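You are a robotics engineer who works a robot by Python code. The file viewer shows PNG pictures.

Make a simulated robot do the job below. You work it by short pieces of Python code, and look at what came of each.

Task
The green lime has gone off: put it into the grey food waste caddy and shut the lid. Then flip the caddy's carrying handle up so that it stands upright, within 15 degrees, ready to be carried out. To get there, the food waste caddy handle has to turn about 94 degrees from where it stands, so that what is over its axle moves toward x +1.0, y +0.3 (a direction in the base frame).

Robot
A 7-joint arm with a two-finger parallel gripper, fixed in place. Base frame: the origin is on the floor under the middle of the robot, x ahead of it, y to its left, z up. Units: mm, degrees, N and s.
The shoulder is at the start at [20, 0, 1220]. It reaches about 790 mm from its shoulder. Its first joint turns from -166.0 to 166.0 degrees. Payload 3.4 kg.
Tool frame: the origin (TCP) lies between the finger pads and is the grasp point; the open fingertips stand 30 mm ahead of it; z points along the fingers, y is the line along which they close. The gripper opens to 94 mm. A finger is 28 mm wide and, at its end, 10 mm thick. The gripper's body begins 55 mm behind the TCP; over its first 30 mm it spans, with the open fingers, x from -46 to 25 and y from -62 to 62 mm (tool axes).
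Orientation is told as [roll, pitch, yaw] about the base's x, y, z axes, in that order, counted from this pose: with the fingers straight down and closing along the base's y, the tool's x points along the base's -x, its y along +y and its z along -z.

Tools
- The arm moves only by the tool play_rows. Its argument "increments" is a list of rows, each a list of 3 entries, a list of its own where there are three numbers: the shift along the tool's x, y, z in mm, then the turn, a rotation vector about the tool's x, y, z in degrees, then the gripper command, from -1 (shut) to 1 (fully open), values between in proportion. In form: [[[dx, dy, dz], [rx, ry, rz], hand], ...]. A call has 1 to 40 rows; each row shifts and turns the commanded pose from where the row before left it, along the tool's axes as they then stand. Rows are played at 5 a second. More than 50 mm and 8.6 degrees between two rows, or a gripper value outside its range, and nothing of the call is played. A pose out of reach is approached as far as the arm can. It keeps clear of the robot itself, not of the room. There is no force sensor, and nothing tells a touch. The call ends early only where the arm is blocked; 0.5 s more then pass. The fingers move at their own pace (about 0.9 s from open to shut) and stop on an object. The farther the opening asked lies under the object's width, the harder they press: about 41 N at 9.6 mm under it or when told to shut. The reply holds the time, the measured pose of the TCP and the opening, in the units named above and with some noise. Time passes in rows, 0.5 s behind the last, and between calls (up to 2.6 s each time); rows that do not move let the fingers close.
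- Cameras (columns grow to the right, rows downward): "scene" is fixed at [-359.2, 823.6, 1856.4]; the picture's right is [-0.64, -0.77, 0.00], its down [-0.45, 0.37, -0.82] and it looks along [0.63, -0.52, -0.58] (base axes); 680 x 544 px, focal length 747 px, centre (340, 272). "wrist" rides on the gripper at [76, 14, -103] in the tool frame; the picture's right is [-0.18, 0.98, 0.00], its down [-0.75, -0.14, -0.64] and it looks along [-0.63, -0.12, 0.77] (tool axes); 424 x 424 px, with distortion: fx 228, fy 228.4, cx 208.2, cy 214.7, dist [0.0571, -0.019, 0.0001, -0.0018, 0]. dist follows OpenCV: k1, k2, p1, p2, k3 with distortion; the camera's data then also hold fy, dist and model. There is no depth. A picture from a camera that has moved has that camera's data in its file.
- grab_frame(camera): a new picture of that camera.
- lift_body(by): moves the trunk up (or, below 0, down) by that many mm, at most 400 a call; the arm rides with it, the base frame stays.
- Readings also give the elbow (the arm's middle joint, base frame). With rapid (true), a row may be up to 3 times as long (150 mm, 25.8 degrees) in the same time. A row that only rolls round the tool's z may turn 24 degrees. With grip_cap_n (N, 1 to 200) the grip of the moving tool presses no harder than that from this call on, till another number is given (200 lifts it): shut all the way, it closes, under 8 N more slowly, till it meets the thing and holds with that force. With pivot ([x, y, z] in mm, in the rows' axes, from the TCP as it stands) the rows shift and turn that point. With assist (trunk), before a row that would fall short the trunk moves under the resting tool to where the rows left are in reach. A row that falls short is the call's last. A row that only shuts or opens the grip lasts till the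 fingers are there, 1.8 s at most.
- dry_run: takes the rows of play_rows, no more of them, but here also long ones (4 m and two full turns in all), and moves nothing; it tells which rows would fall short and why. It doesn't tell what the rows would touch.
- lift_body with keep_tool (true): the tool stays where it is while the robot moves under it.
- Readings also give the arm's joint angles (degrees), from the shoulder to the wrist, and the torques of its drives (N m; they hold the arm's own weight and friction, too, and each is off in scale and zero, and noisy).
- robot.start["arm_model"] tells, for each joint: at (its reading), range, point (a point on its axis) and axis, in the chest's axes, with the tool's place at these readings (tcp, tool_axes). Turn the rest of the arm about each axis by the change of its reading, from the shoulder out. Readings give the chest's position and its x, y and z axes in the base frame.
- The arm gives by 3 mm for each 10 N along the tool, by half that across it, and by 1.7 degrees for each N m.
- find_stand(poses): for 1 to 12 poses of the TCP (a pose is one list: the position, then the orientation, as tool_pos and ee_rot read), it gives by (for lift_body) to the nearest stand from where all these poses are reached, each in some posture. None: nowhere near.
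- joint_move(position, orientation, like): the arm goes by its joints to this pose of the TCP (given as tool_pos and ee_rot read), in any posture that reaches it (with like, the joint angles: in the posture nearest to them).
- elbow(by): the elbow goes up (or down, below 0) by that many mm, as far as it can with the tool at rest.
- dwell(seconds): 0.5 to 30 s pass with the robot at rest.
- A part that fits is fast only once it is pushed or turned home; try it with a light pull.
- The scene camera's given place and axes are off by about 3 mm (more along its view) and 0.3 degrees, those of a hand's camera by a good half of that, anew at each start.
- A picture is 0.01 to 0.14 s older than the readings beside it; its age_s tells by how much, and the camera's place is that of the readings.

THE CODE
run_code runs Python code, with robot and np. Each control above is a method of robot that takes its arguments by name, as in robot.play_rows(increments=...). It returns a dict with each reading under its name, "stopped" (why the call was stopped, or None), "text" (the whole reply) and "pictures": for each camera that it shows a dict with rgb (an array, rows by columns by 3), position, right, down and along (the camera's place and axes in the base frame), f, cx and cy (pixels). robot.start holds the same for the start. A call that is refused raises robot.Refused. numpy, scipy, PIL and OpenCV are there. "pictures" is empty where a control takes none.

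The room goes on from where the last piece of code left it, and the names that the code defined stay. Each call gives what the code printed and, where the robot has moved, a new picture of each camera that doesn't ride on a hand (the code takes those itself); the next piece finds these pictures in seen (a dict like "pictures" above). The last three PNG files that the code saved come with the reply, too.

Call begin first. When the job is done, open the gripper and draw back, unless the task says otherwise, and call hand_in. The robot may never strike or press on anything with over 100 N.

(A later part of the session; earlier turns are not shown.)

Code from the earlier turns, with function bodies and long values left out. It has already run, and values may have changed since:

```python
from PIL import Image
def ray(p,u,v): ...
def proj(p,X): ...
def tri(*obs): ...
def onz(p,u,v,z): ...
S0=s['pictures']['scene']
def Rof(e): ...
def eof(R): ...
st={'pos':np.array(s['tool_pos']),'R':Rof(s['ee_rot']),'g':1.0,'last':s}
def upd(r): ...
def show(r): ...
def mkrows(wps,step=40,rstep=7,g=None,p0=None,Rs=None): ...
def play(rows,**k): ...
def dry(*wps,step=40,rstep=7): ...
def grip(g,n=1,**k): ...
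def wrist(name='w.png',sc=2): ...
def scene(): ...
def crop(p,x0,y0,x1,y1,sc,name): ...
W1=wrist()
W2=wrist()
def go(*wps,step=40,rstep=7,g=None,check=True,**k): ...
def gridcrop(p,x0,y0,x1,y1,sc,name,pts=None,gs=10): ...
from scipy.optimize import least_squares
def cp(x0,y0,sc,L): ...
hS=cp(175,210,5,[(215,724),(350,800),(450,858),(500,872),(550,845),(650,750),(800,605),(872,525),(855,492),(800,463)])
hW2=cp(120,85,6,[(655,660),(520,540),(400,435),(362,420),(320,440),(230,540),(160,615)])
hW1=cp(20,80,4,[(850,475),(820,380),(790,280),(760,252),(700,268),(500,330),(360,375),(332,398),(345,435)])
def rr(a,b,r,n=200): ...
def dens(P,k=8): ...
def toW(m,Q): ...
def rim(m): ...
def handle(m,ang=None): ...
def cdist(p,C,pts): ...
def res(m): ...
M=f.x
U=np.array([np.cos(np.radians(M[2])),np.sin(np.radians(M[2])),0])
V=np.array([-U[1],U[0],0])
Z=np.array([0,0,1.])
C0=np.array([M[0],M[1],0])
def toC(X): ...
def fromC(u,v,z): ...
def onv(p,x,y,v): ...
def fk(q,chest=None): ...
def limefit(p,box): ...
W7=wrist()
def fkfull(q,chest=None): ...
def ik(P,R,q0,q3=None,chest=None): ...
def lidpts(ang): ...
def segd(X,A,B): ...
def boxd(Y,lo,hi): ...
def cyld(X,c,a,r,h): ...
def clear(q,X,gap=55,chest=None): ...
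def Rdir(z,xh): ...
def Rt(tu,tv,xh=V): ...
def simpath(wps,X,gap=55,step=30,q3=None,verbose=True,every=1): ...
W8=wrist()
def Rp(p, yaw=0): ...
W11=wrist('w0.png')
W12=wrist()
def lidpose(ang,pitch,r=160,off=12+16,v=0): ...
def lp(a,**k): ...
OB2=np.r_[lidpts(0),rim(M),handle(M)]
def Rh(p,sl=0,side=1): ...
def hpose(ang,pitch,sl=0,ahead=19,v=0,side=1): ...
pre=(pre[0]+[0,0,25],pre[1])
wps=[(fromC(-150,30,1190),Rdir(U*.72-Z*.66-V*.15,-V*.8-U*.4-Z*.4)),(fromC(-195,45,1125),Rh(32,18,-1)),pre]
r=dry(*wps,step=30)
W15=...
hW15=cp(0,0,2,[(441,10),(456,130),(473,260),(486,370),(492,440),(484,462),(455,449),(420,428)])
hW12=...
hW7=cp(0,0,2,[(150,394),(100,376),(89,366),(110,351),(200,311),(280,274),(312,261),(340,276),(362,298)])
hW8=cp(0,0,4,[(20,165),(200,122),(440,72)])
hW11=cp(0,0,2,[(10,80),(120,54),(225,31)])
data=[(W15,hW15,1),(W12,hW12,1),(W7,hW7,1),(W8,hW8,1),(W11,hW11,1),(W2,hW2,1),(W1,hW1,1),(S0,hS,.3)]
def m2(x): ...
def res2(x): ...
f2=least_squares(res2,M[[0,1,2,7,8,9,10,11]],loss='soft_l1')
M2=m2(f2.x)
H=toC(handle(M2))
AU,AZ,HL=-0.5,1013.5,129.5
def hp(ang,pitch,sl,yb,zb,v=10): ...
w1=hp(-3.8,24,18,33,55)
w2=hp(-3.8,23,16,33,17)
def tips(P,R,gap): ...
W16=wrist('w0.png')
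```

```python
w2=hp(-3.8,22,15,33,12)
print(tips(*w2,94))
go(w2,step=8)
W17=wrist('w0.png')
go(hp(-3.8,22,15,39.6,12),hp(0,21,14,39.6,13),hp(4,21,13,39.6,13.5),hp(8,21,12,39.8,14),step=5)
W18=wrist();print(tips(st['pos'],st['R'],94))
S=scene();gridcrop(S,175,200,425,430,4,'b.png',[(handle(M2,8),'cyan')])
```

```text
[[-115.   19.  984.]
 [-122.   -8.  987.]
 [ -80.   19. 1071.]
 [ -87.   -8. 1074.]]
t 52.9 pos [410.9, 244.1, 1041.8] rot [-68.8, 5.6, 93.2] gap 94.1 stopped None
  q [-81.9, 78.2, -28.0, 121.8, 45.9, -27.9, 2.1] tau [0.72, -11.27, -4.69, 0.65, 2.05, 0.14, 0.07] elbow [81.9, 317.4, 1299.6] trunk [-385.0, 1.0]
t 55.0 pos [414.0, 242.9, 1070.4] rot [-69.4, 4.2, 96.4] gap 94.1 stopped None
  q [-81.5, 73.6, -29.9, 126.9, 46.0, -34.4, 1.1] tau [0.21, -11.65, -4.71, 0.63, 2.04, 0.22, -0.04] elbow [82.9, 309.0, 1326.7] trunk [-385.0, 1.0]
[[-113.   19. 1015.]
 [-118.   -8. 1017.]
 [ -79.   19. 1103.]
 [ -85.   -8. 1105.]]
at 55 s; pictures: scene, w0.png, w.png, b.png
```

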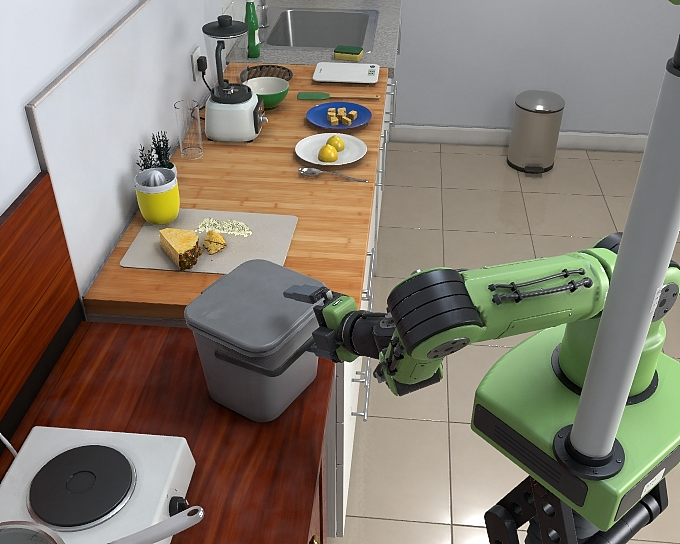

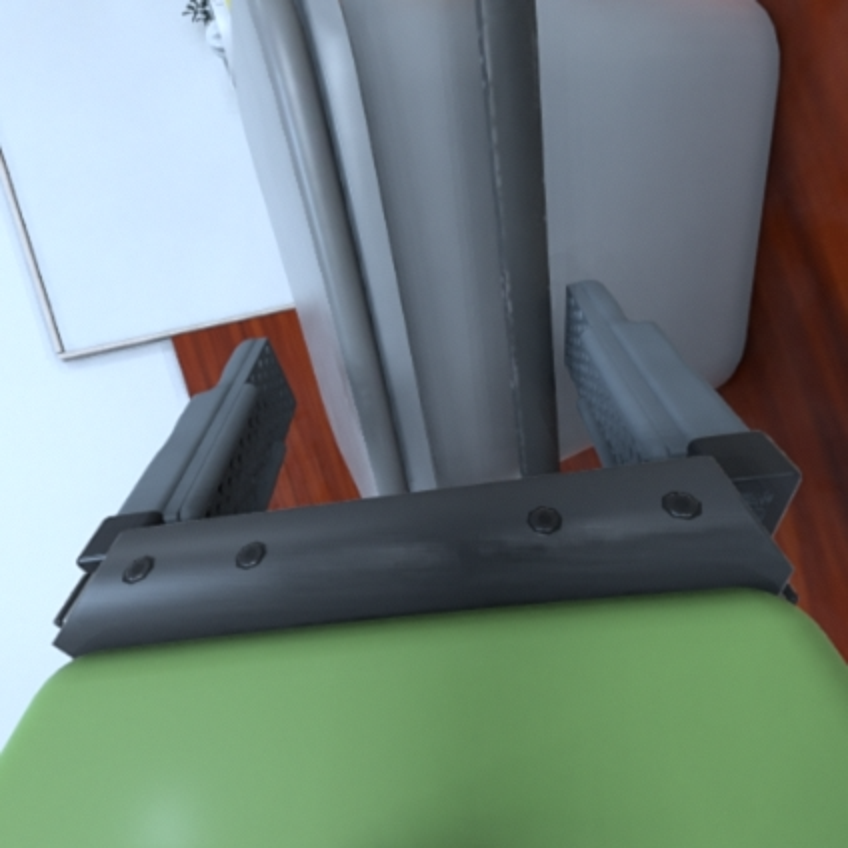

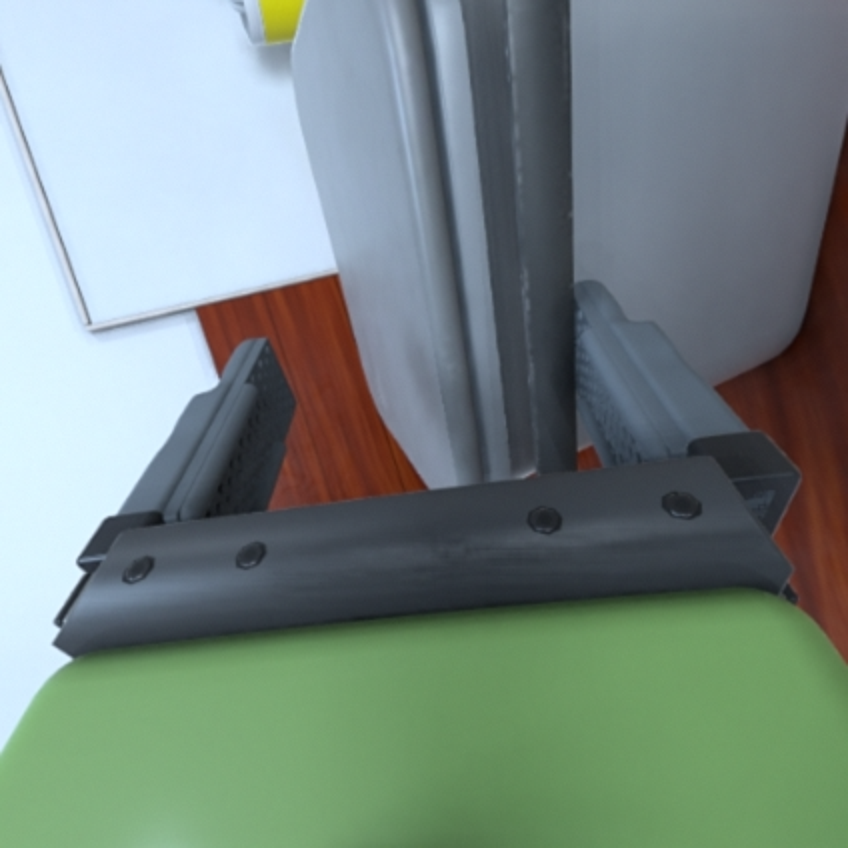

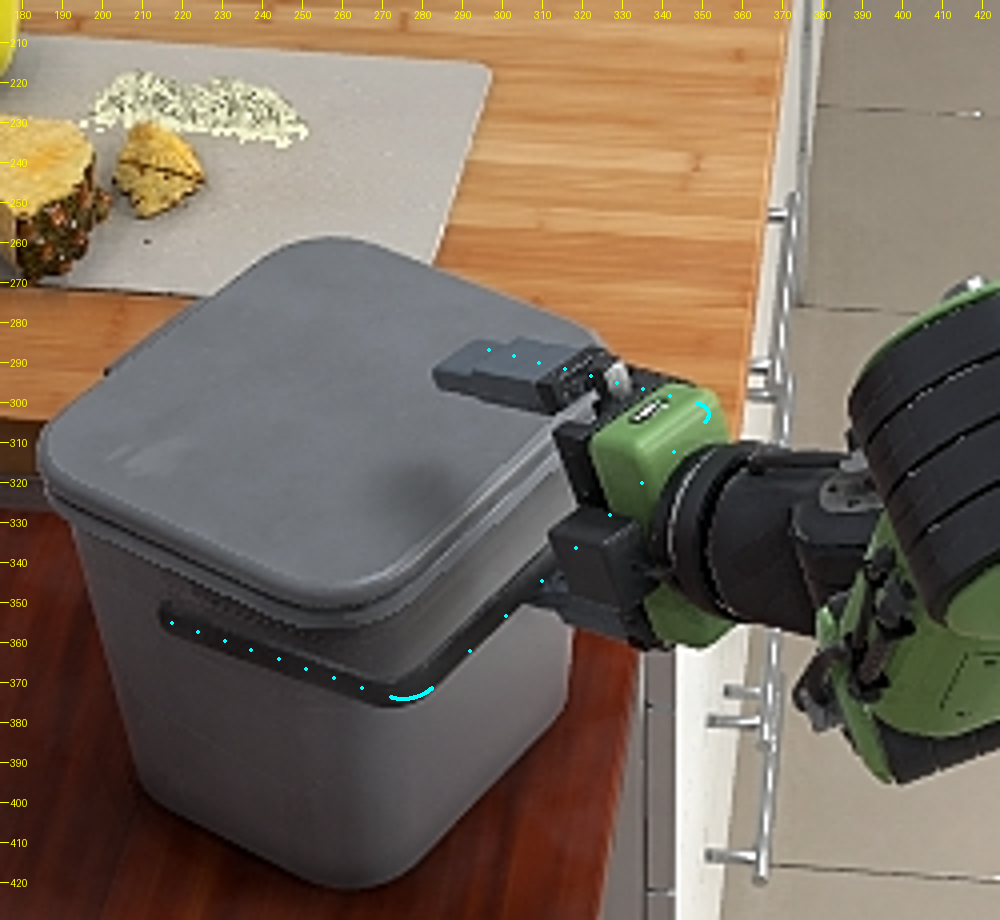

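```python
def arc(a): return hp(a,np.interp(a,[8,16,30,50,90],[21,26,36,50,72]),np.interp(a,[8,30,60],[12,8,0]),40,np.interp(a,[8,16,35,50],[14,16,16,12]))
wl=[arc(a) for a in np.arange(11,51,3)]
for w in wl[::2]:
    t=tips(*w,94)[:2];print(t[0],np.hypot(t[:,0],t[:,2]-AZ).round(0))
go(*wl,step=12)
W19=wrist()
S=scene();gridcrop(S,175,200,425,430,4,'b.png',[(handle(M2,50),'cyan')])
```

```text
[-114.   21. 1025.] [115. 120.]
[-113.   21. 1038.] [116. 120.]
[-110.   22. 1050.] [116. 119.]
[-105.   22. 1061.] [115. 119.]
[ -99.   22. 1072.] [115. 119.]
[ -91.   23. 1082.] [114. 117.]
[ -82.   23. 1090.] [112. 114.]
t 58.1 pos [475.9, 261.3, 1148.5] rot [-40.2, 2.3, 105.6] gap 94.1 stopped None
  q [-53.6, 40.1, -25.4, 107.7, 0.5, -2.2, -67.6] tau [1.03, -11.76, -2.13, -5.23, 0.61, -0.59, 0.0] elbow [169.5, 176.6, 1488.9] trunk [-385.0, 1.0]
at 58 s; pictures: scene, w.png, b.png
```

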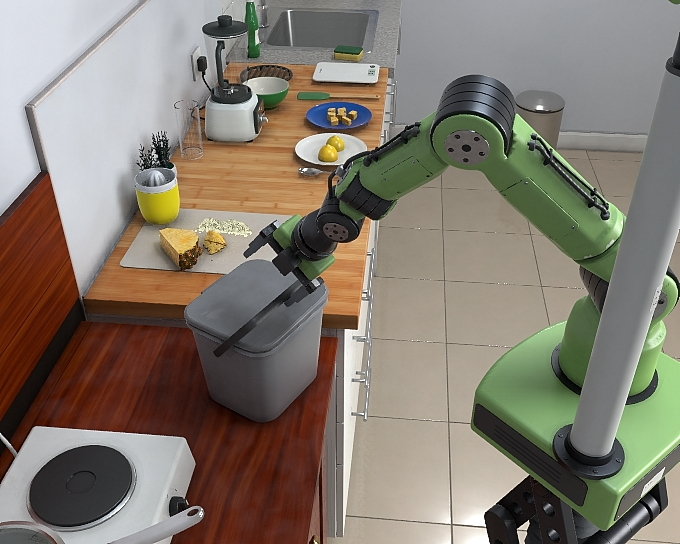

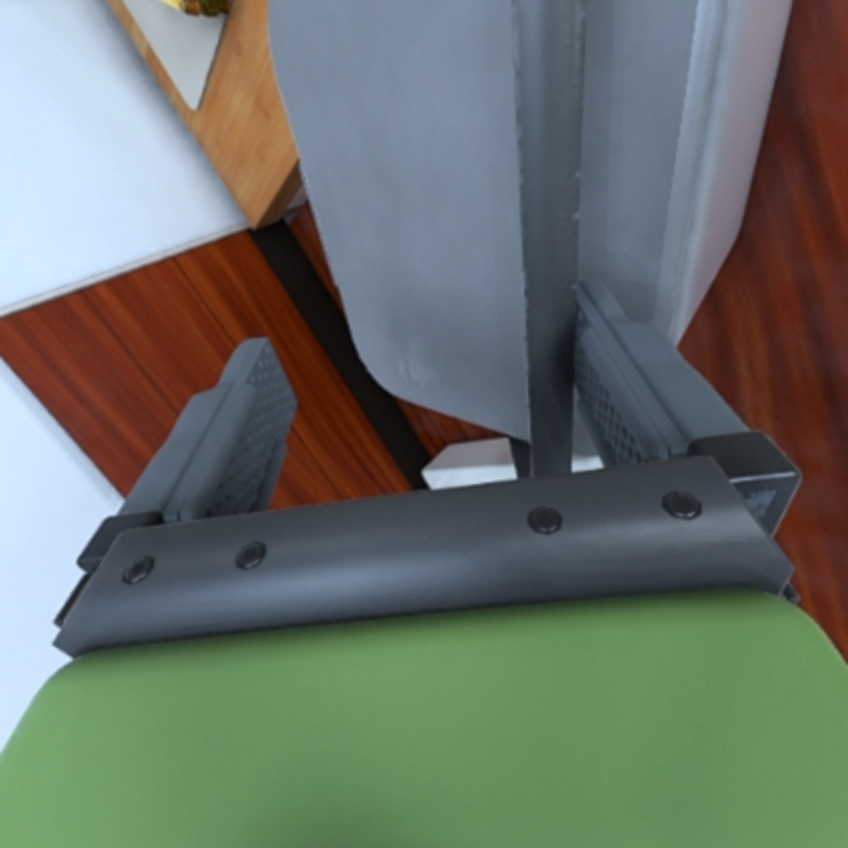

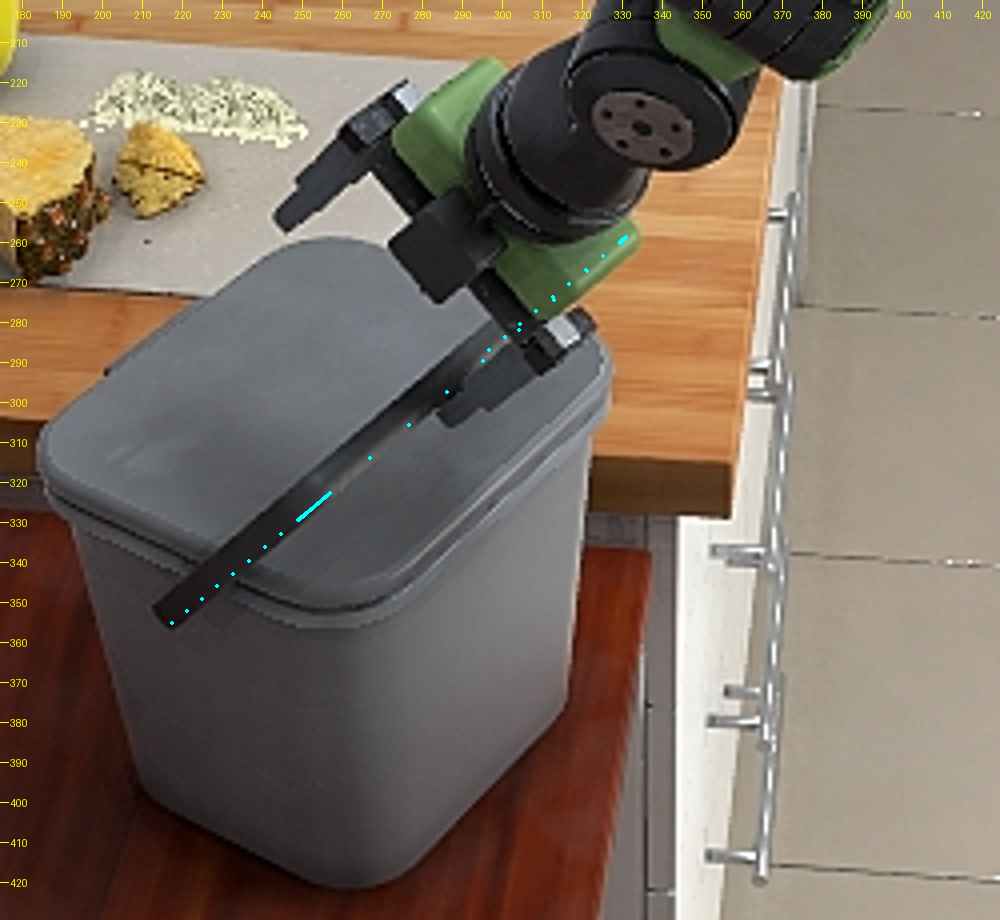

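```python
play([[[0,0,0],[0,0,0],float(g)] for g in np.linspace(1,-0.36,9)[1:]]+[[[0,0,0],[0,0,0],-0.36]]*2)
gap=st['last']['finger_gap'];W20=wrist('w0.png')
def arc2(a,yb=None): return hp(a,np.interp(a,[64,90],[55,76]),0,gap/2-7.2 if yb is None else yb,13)
print(toC(st['pos']).round(1),toC(arc2(64)[0]).round(1))
go(*[arc2(a) for a in np.arange(65,82,2.5)],step=10)
W21=wrist()
S=scene();gridcrop(S,175,200,425,430,4,'b.png',[(handle(M2,80),'cyan')])
```

```text
t 62.3 pos [475.4, 261.4, 1149.4] rot [-40.1, 2.0, 105.7] gap 30.1 stopped None
  q [-53.2, 40.0, -25.3, 107.8, 0.1, -2.3, -67.8] tau [0.76, -11.96, -2.15, -5.07, 0.69, -0.55, 0.02] elbow [169.7, 177.1, 1492.2] trunk [-385.0, 1.0]
[ -62.    11.1 1149.4] [ -58.3   10.  1145. ]
t 64.3 pos [514.4, 272.7, 1155.9] rot [-22.2, 0.2, 107.5] gap 30.1 stopped None
  q [-40.6, 47.2, -21.2, 78.2, -13.2, 33.5, -69.1] tau [1.48, -14.44, -1.63, -6.27, 0.23, -0.22, -0.02] elbow [223.6, 157.9, 1459.0] trunk [-385.0, 1.0]
at 64 s; pictures: scene, w0.png, w.png, b.png
```

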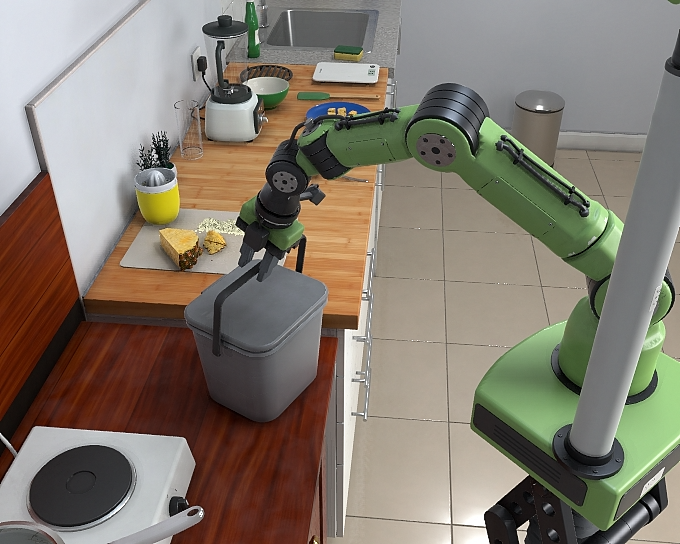

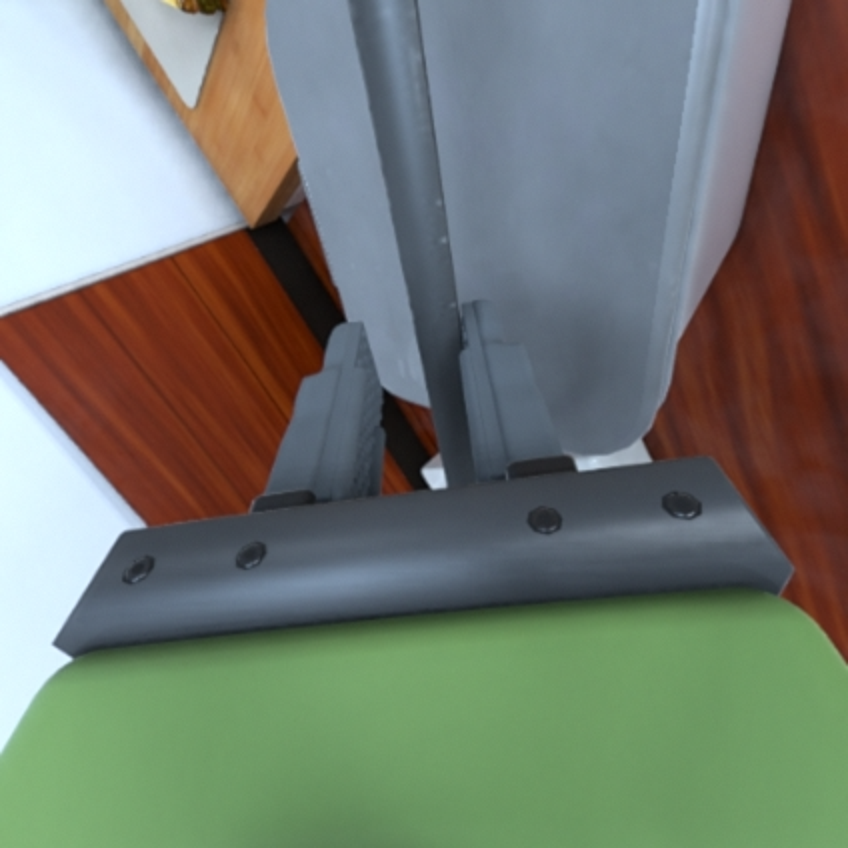

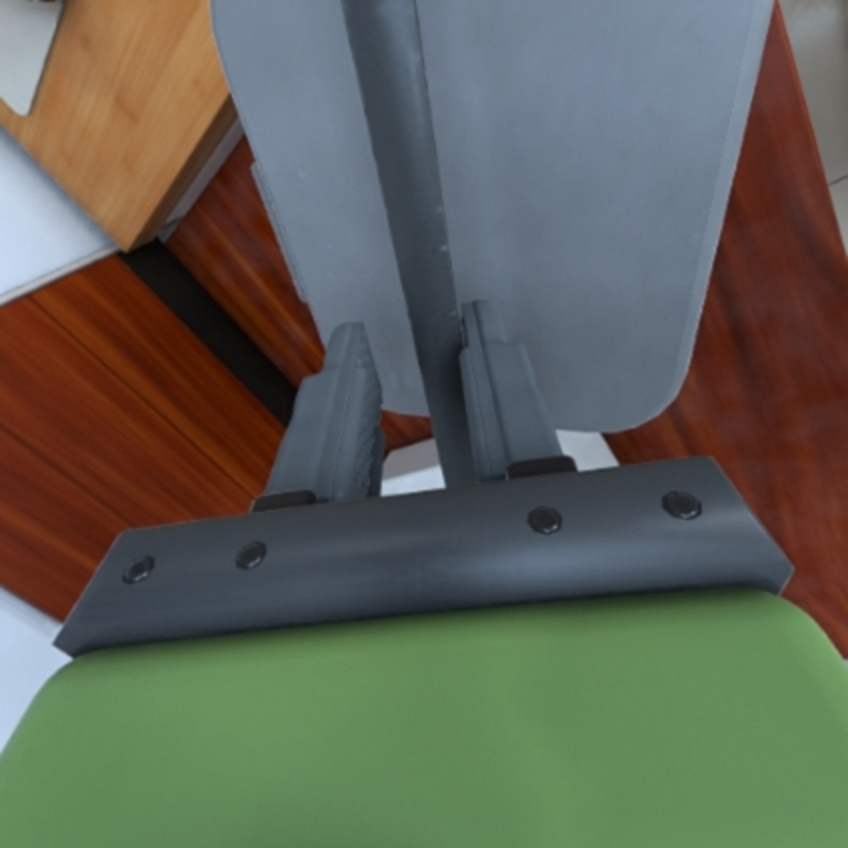

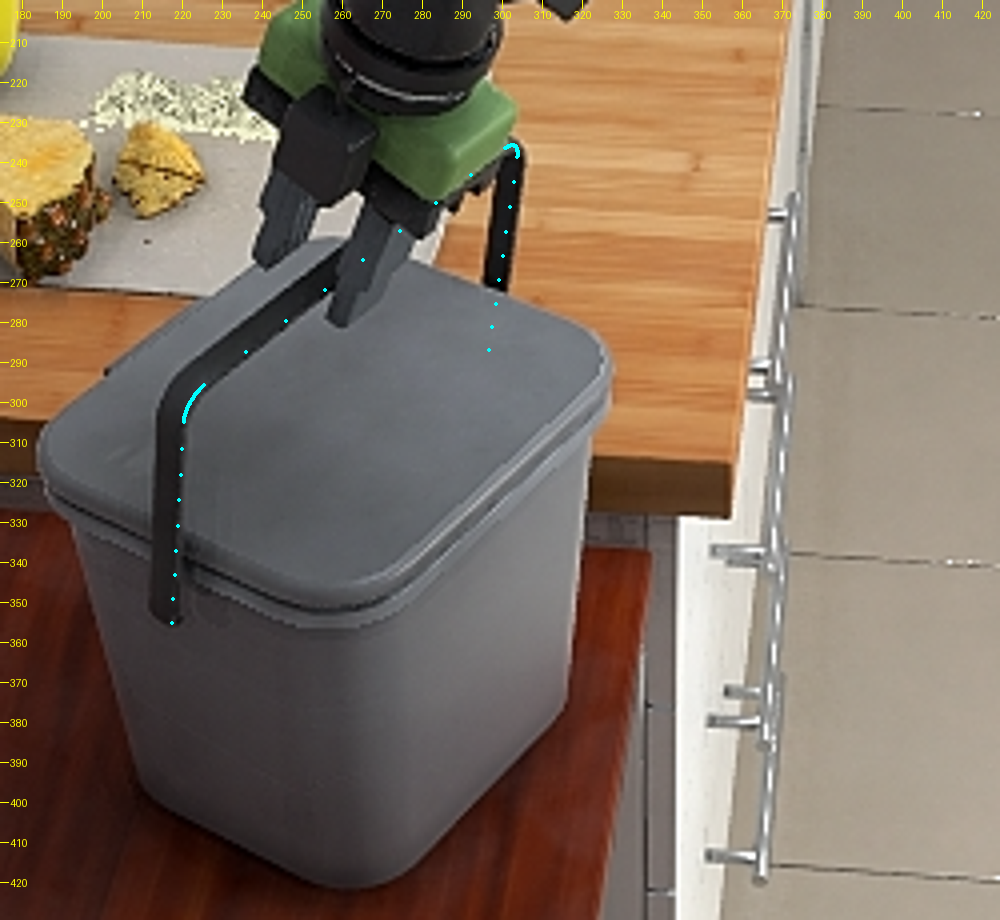

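```python
go(*[arc2(a) for a in np.arange(82,90.1,2)],step=10)
W22=wrist('w0.png')
go(arc2(90,0),step=3)
r=robot.dwell(seconds=2);upd(r)
W23=wrist()
S=scene();gridcrop(S,175,200,425,430,4,'b.png',[(handle(M2,90),'cyan')])
```

```text
t 65.9 pos [539.6, 279.6, 1157.4] rot [-14.1, -0.2, 107.5] gap 30.1 stopped None
  q [-32.6, 56.6, -14.0, 53.6, -17.1, 55.0, -65.8] tau [0.51, -15.8, -0.69, -6.11, 0.15, -0.24, 0.02] elbow [268.3, 147.9, 1414.5] trunk [-385.0, 1.0]
t 66.8 pos [532.2, 279.6, 1154.9] rot [-13.7, 0.2, 107.5] gap 30.1 stopped None
  q [-33.6, 55.3, -14.9, 56.8, -17.1, 53.7, -65.8] tau [0.78, -15.29, -0.73, -6.64, 0.16, -0.08, 0.04] elbow [258.7, 146.9, 1421.1] trunk [-385.0, 1.0]
at 69 s; pictures: scene, w0.png, w.png, b.png
```

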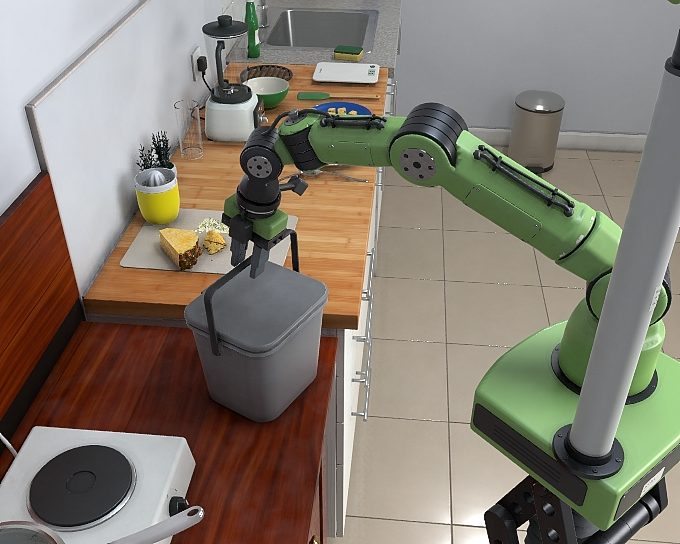

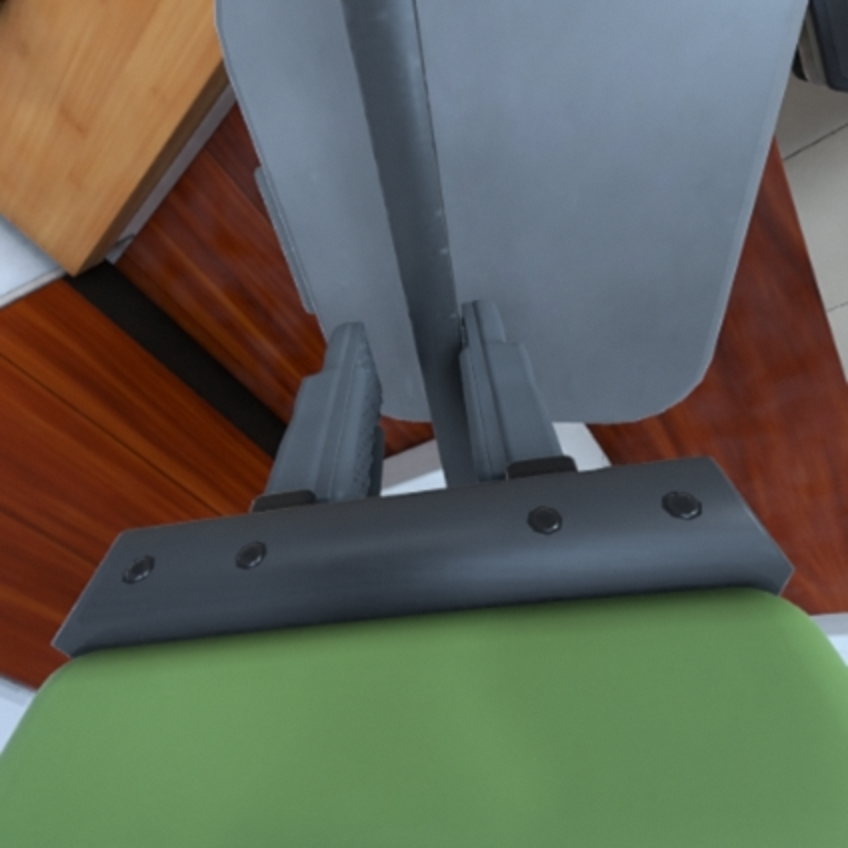

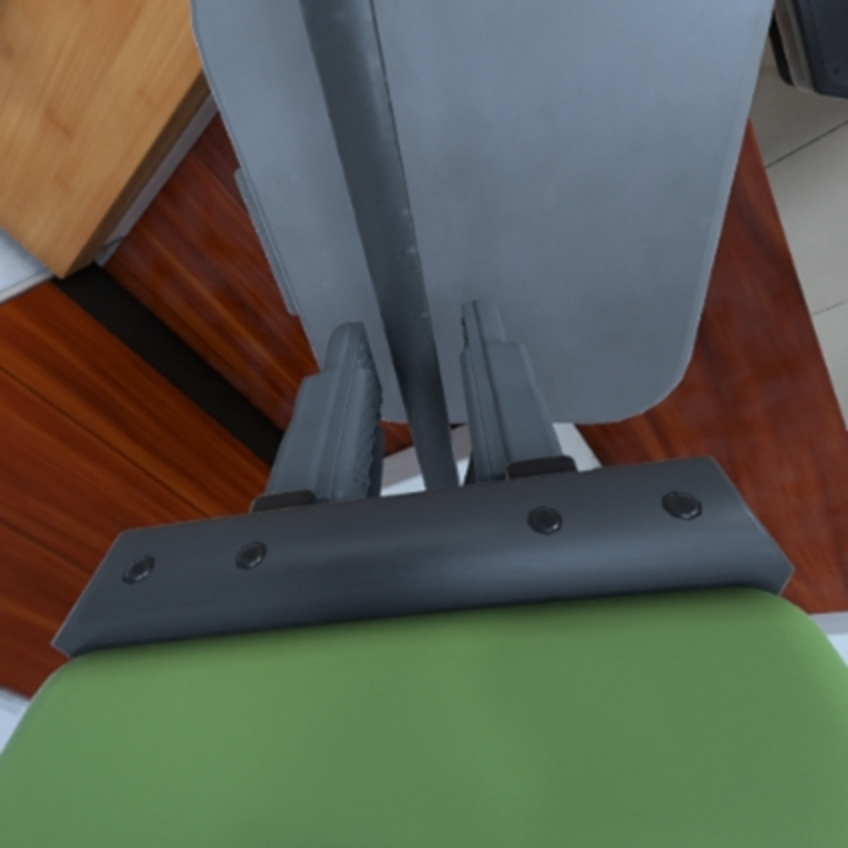

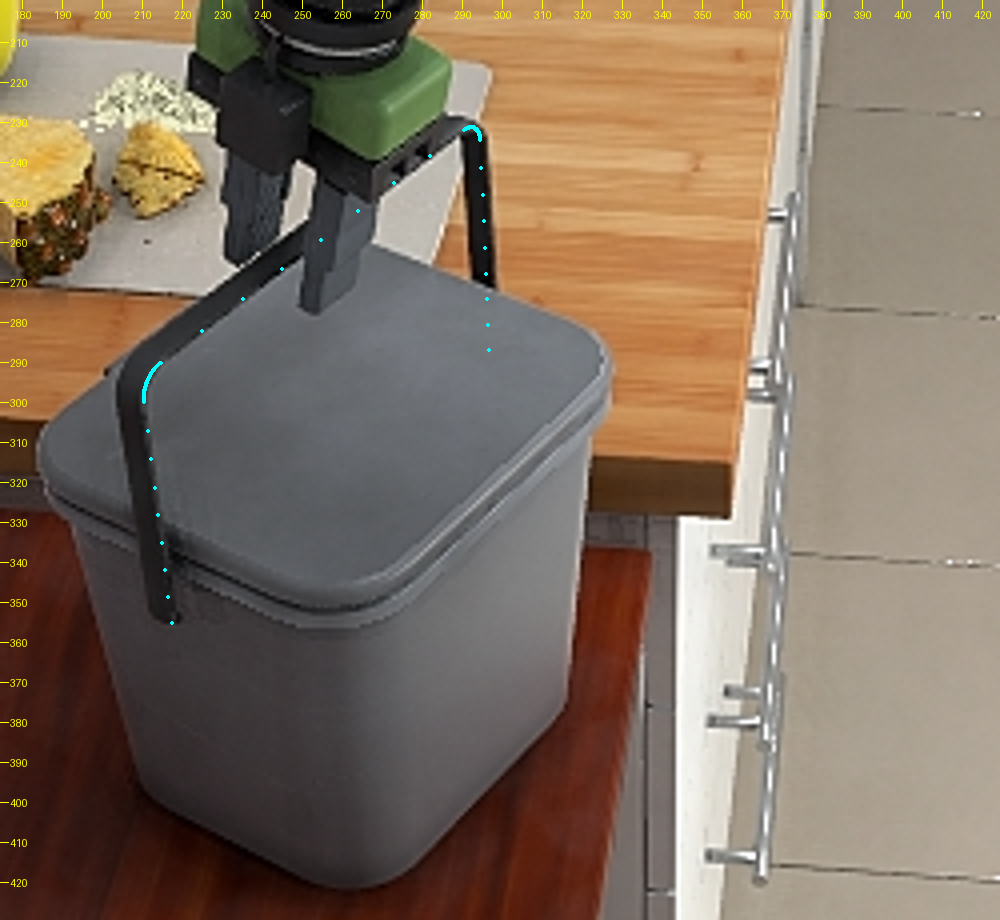

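```python
grip(1,1,grip_cap_n=200)
P=st['pos'].copy();R=st['R'].copy()
go((P-R[:,2]*70,R),step=15)
Rv=Rdir(U*.45-V*.25-Z*.86,-U*.3+V*.9)
wps=[(fromC(-150,60,1270),Rp(58)),(fromC(-150,200,1200),Rdir(U*.35-V*.2-Z*.9,V-.5*U)),(fromC(-60,215,1080),Rdir(U*.3-V*.3-Z*.9,V-.2*U))]
OB3=np.r_[lidpts(0),rim(M),handle(M2,90)]
simpath(wps,OB3,gap=94,every=3);dry(*wps,step=30)
```

```text
t 69.9 pos [532.5, 279.9, 1154.5] rot [-13.8, -0.1, 107.5] gap 93.7 stopped None
  q [-33.6, 55.3, -14.9, 57.0, -17.1, 53.3, -65.8] tau [0.61, -15.6, -0.79, -6.03, 0.17, -0.18, 0.03] elbow [258.7, 146.9, 1421.1] trunk [-385.0, 1.0]
t 71.3 pos [515.9, 273.6, 1224.0] rot [-13.9, -0.1, 107.5] gap 93.7 stopped None
  q [-33.6, 47.8, -14.2, 56.8, -18.2, 61.0, -65.1] tau [1.4, -14.19, -0.45, -6.53, 0.14, -0.13, -0.01] elbow [241.3, 138.5, 1453.4] trunk [-385.0, 1.0]
0 [ -29.   14. 1227.] [-35.  45. -14.  63. -16.  57. -61.] 0.0 fing 58
3 [ -57.   25. 1237.] [-37.  36. -12.  78.  -9.  47. -46.] 0.0 fing 76
6 [ -85.   35. 1247.] [-40.  29.  -9.  90.  -3.  38. -28.] 0.0 fing 95
9 [-113.   46. 1257.] [-44.  23.  -6. 100.   5.  31.  -9.] 0.0 fing 120
12 [-141.   56. 1267.] [-48.  18.  -4. 107.  13.  26.  12.] 0.0 fing 151
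15 [-150.   88. 1256.] [-55.  22.  -1. 104.  23.  28.  34.] 0.0 fing 151
18 [-150.  130. 1235.] [-60.  30.   2.  94.  32.  35.  54.] 0.0 fing 139
21 [-150.  172. 1214.] [-64.  40.   3.  80.  39.  44.  70.] 0.0 fing 135
24 [-135.  203. 1180.] [-66.  52.   1.  63.  44.  53.  80.] 0.0 fing 119
27 [ -90.  210. 1120.] [-66.  70. -10.  39.  38.  64.  86.] 0.0 fing 90
would fall short: row 30 (row 30: the arm is stretched; short by 8.0 mm and 1.0 degrees; no clear posture reaches the last pose from here; it does with the tool turned by [13.0, -4.0, 6.0] degrees about the base axes; with assist the robot looks for a place from which the rows are in reach)
at 71 s; pictures: scene
```

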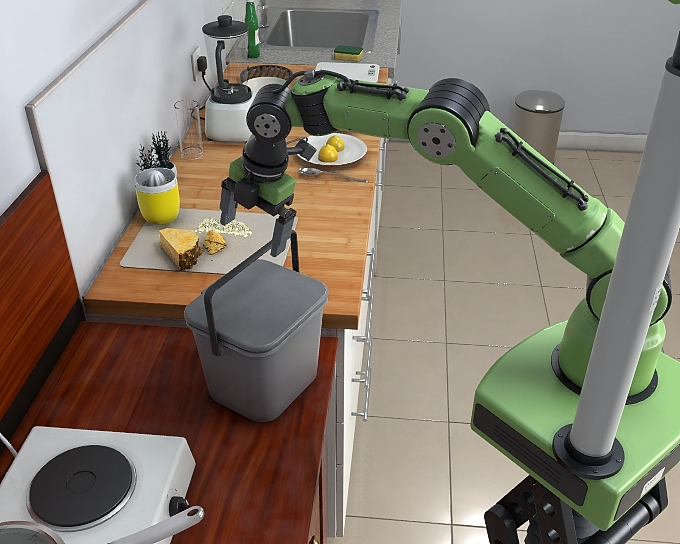

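```python
wps[2]=(fromC(-70,205,1070),Rdir(U*.45-V*.3-Z*.85,V-.2*U))
go(*wps,step=30)
W24=wrist()
gridcrop(W24,60,60,360,260,4,'a.png',[(handle(M2,90),'cyan')])
```

```text
t 77.9 pos [407.9, 443.1, 1069.4] rot [25.9, -20.2, -70.6] gap 93.7 stopped None
  q [-65.5, 75.2, -3.7, 40.9, 45.7, 48.4, 91.8] tau [1.37, -16.53, -1.15, -5.61, 0.58, -0.43, 0.0] elbow [155.7, 291.9, 1313.2] trunk [-385.0, 1.0]
at 78 s; pictures: scene, w.png, a.png
```

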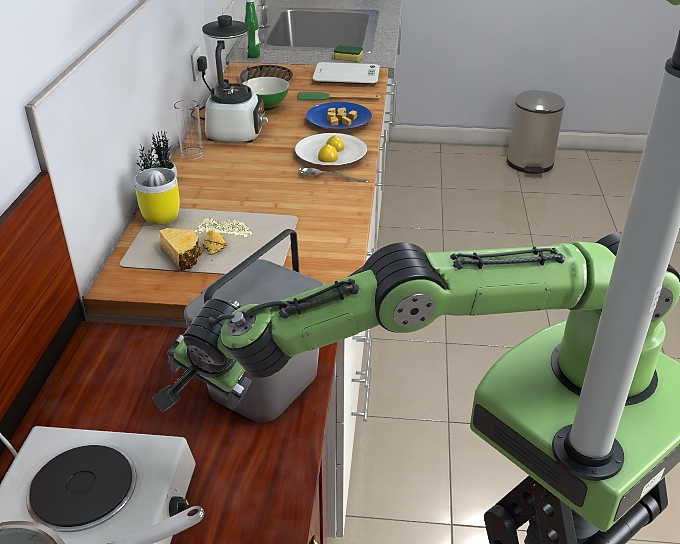

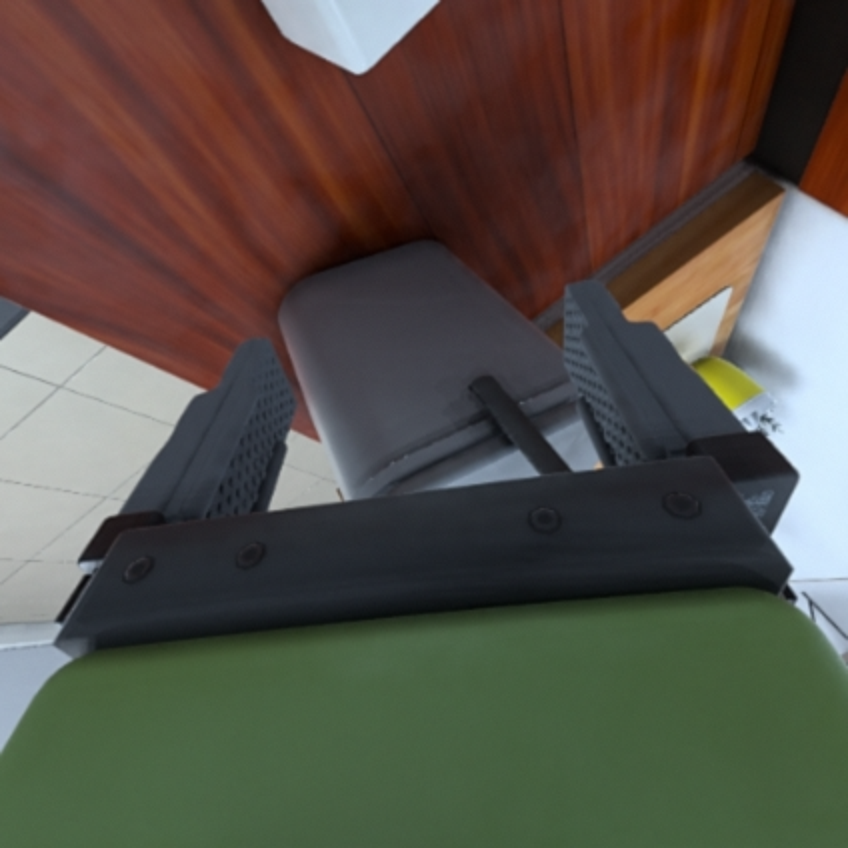

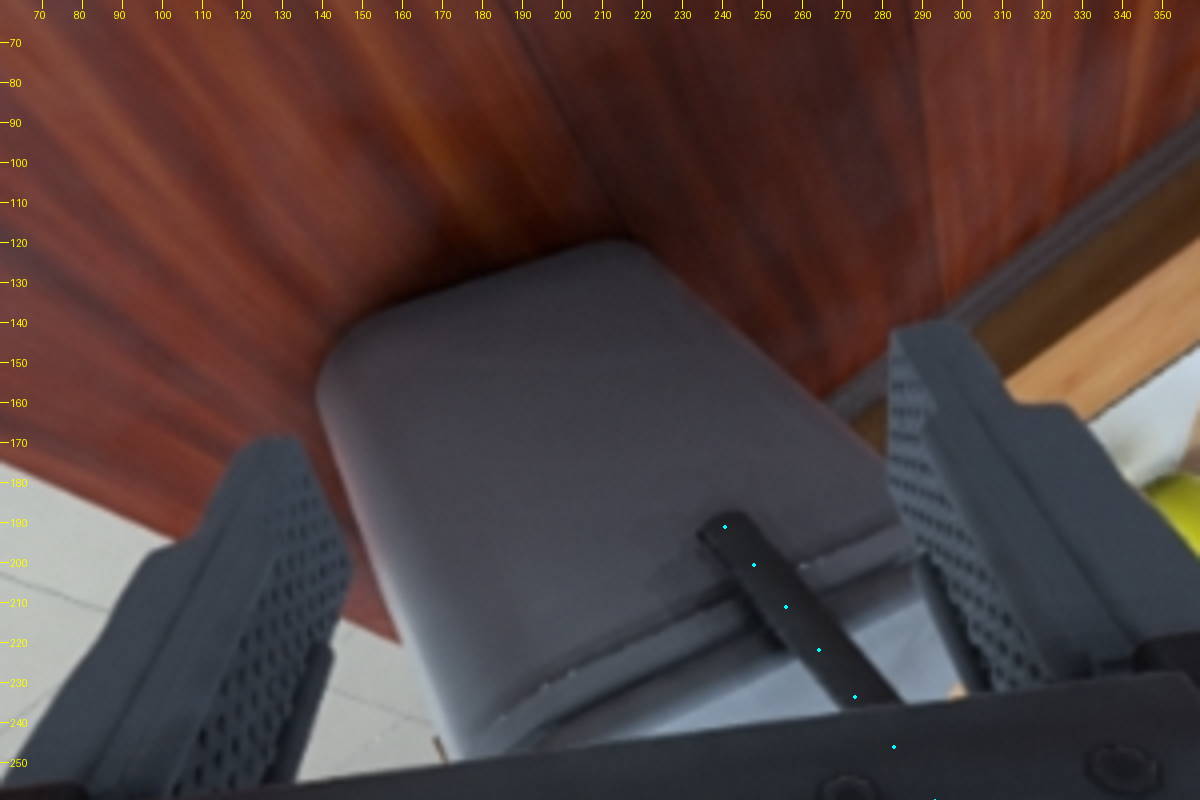

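```python
w=(fromC(-65,190,1095),Rdir(U*.6-V*.48-Z*.64,V-.1*U-.4*Z))
simpath([w],OB3,gap=94)
go(w,step=20)
W25=wrist()
gridcrop(W25,130,90,330,250,6,'a.png',[(rim(M),'red'),(handle(M2,90),'cyan')])
```

```text
0 [ -69.  200. 1078.] [-69.  77. -10.  39.  47.  50.  92.] 0.0 fing 64
1 [ -67.  195. 1086.] [-71.  79. -16.  38.  49.  50.  92.] 0.0 fing 55
2 [ -65.  190. 1095.] [-74.  82. -22.  37.  50.  52.  92.] 0.0 fing 46
t 79.5 pos [421.0, 431.9, 1095.8] rot [39.6, -34.1, -77.5] gap 93.7 stopped None
  q [-73.8, 81.2, -21.2, 37.6, 51.4, 51.2, 91.2] tau [0.43, -16.48, -2.83, -4.88, 1.15, -0.52, 0.01] elbow [124.5, 308.6, 1281.4] trunk [-385.0, 1.0]
at 80 s; pictures: scene, w.png, a.png
```

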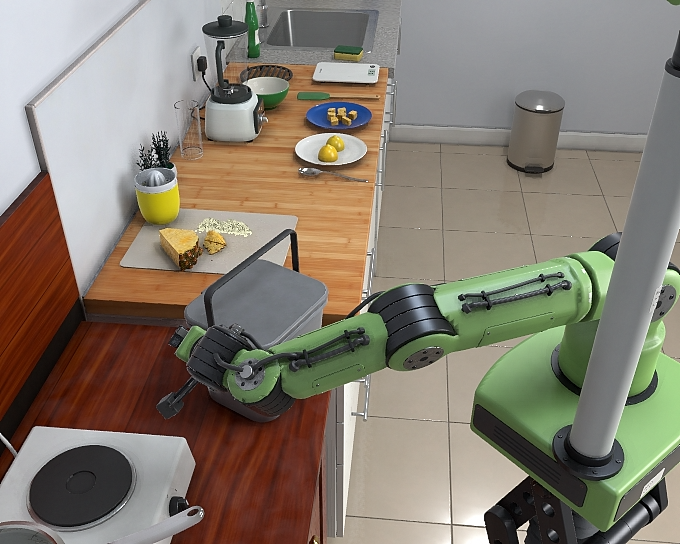

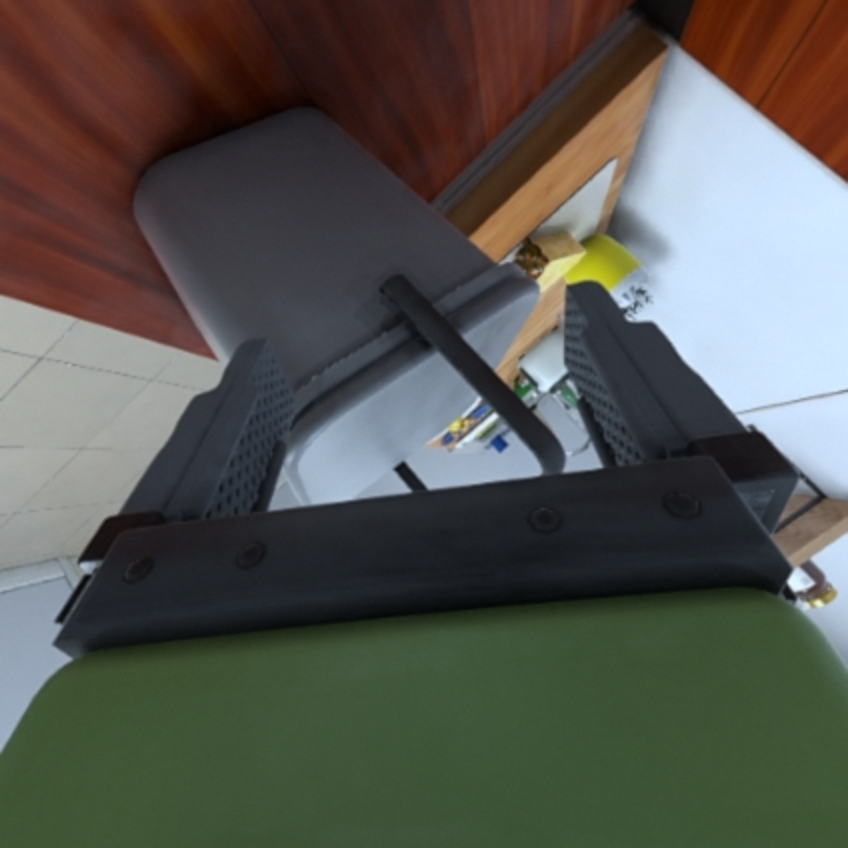

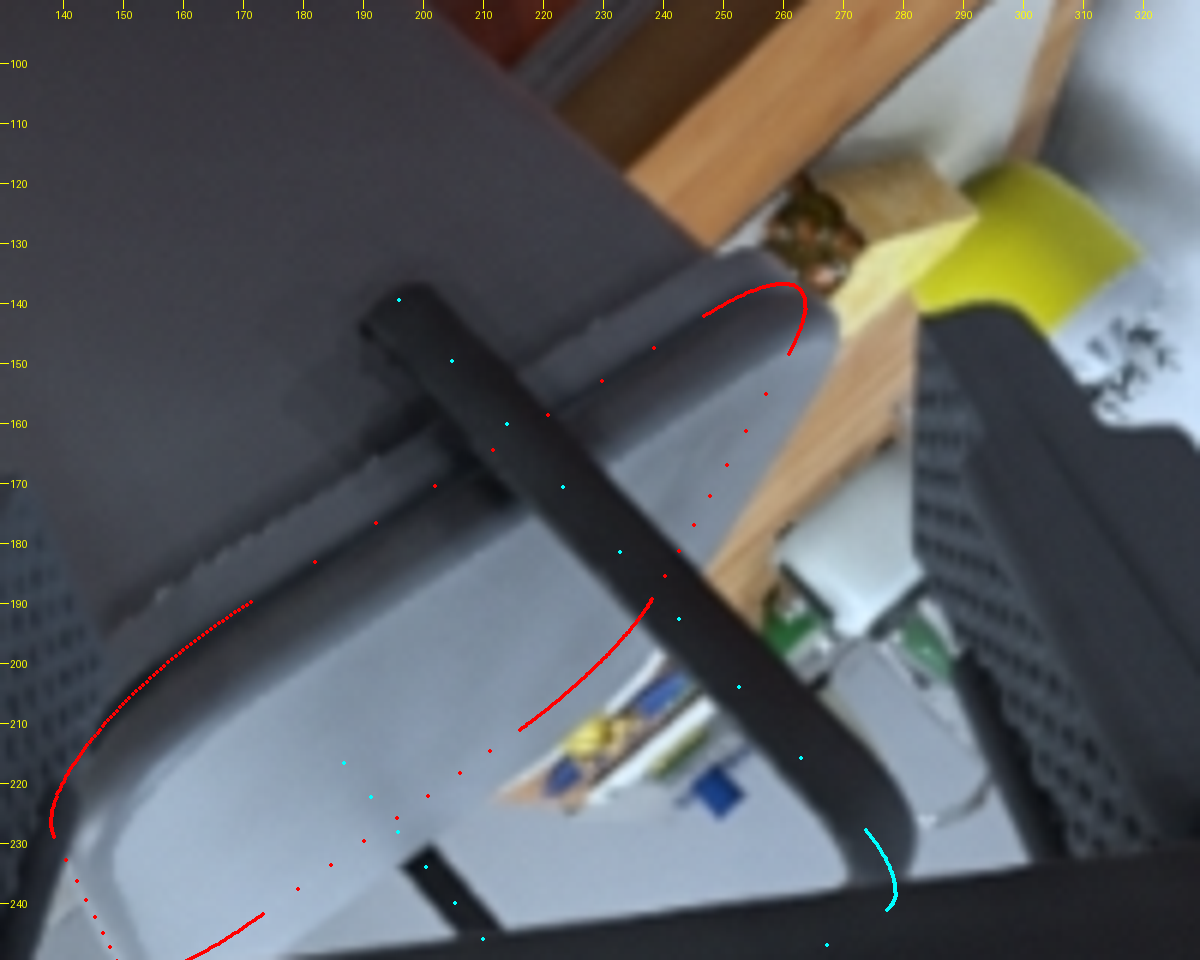

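```python
wps=[(fromC(-170,215,1200),Rdir(U*.35-V*.2-Z*.9,V-.5*U)),([180,330,1320],[0,-10,-10])]
simpath(wps,OB3,gap=94,every=3)
go(*wps,step=30)
r=robot.dwell(seconds=5);upd(r)
S=scene();gridcrop(S,175,200,425,430,4,'b.png',[(handle(M2,90),'cyan')])
Image.fromarray(np.concatenate([S0['rgb'][:,:420],S['rgb'][:,:420]],1)).save('cmp.png')
```

```text
0 [ -80.  194. 1113.] [-74.  74. -15.  47.  51.  47.  89.] 0.0 fing 61
3 [-134.  207. 1165.] [-71.  55.  -3.  65.  47.  46.  85.] 0.0 fing 118
6 [-192.  208. 1217.] [-69.  41.   4.  77.  42.  52.  78.] 0.0 fing 177
9 [-257.  187. 1269.] [-68.  26.   7.  89.  37.  57.  68.] 0.0 fing 249
12 [-323.  165. 1320.] [-69.  14.   9.  95.  33.  68.  56.] 0.0 fing 326
t 83.4 pos [178.9, 327.5, 1321.1] rot [-0.2, -9.9, -9.9] gap 93.7 stopped None
  q [-67.8, 13.4, 10.3, 95.1, 34.3, 67.9, 55.4] tau [1.33, -8.93, 0.48, -5.73, 0.12, -0.06, 0.02] elbow [53.8, 102.7, 1568.2] trunk [-385.0, 1.0]
at 88 s; pictures: scene, b.png, cmp.png
```

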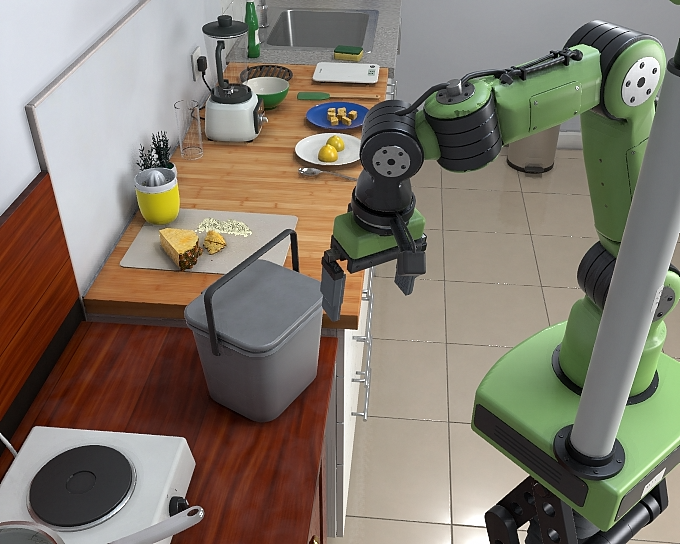

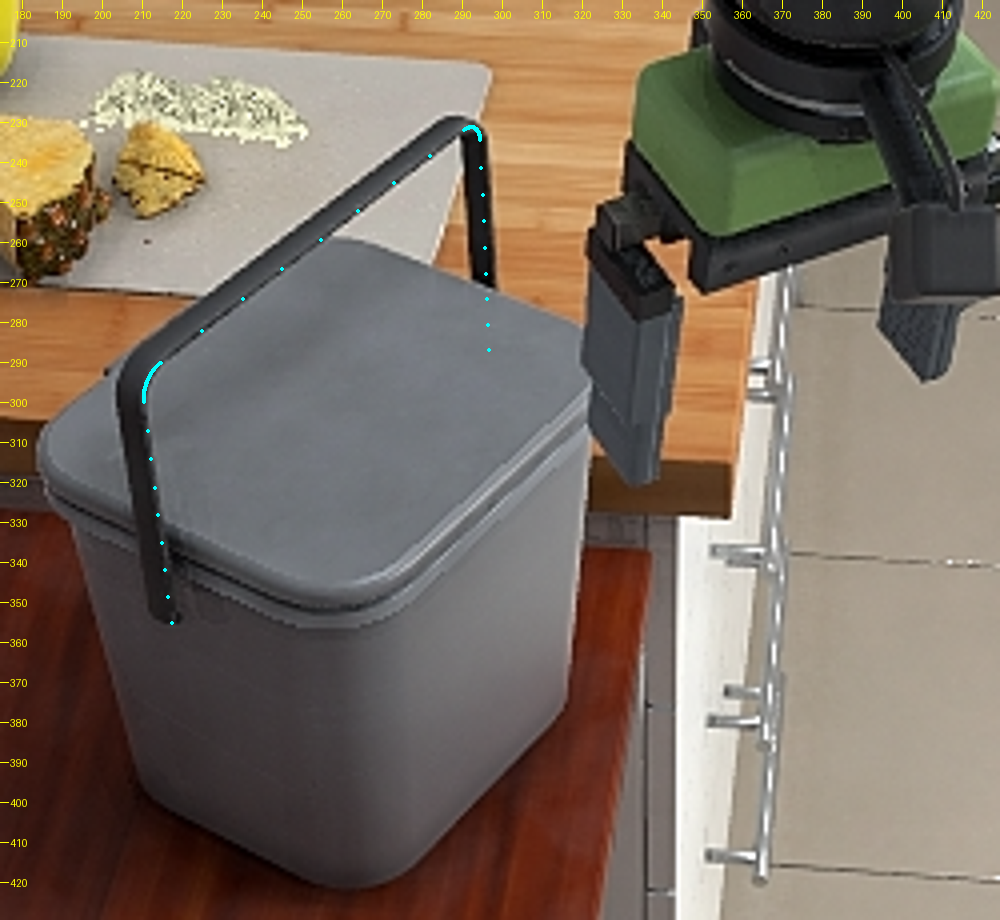

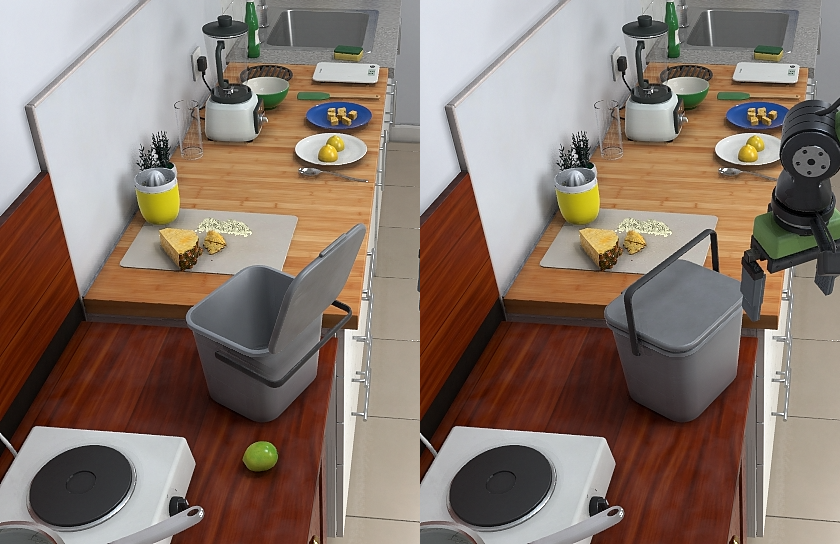

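Request:
hand_in()

```text
Handed in.
```

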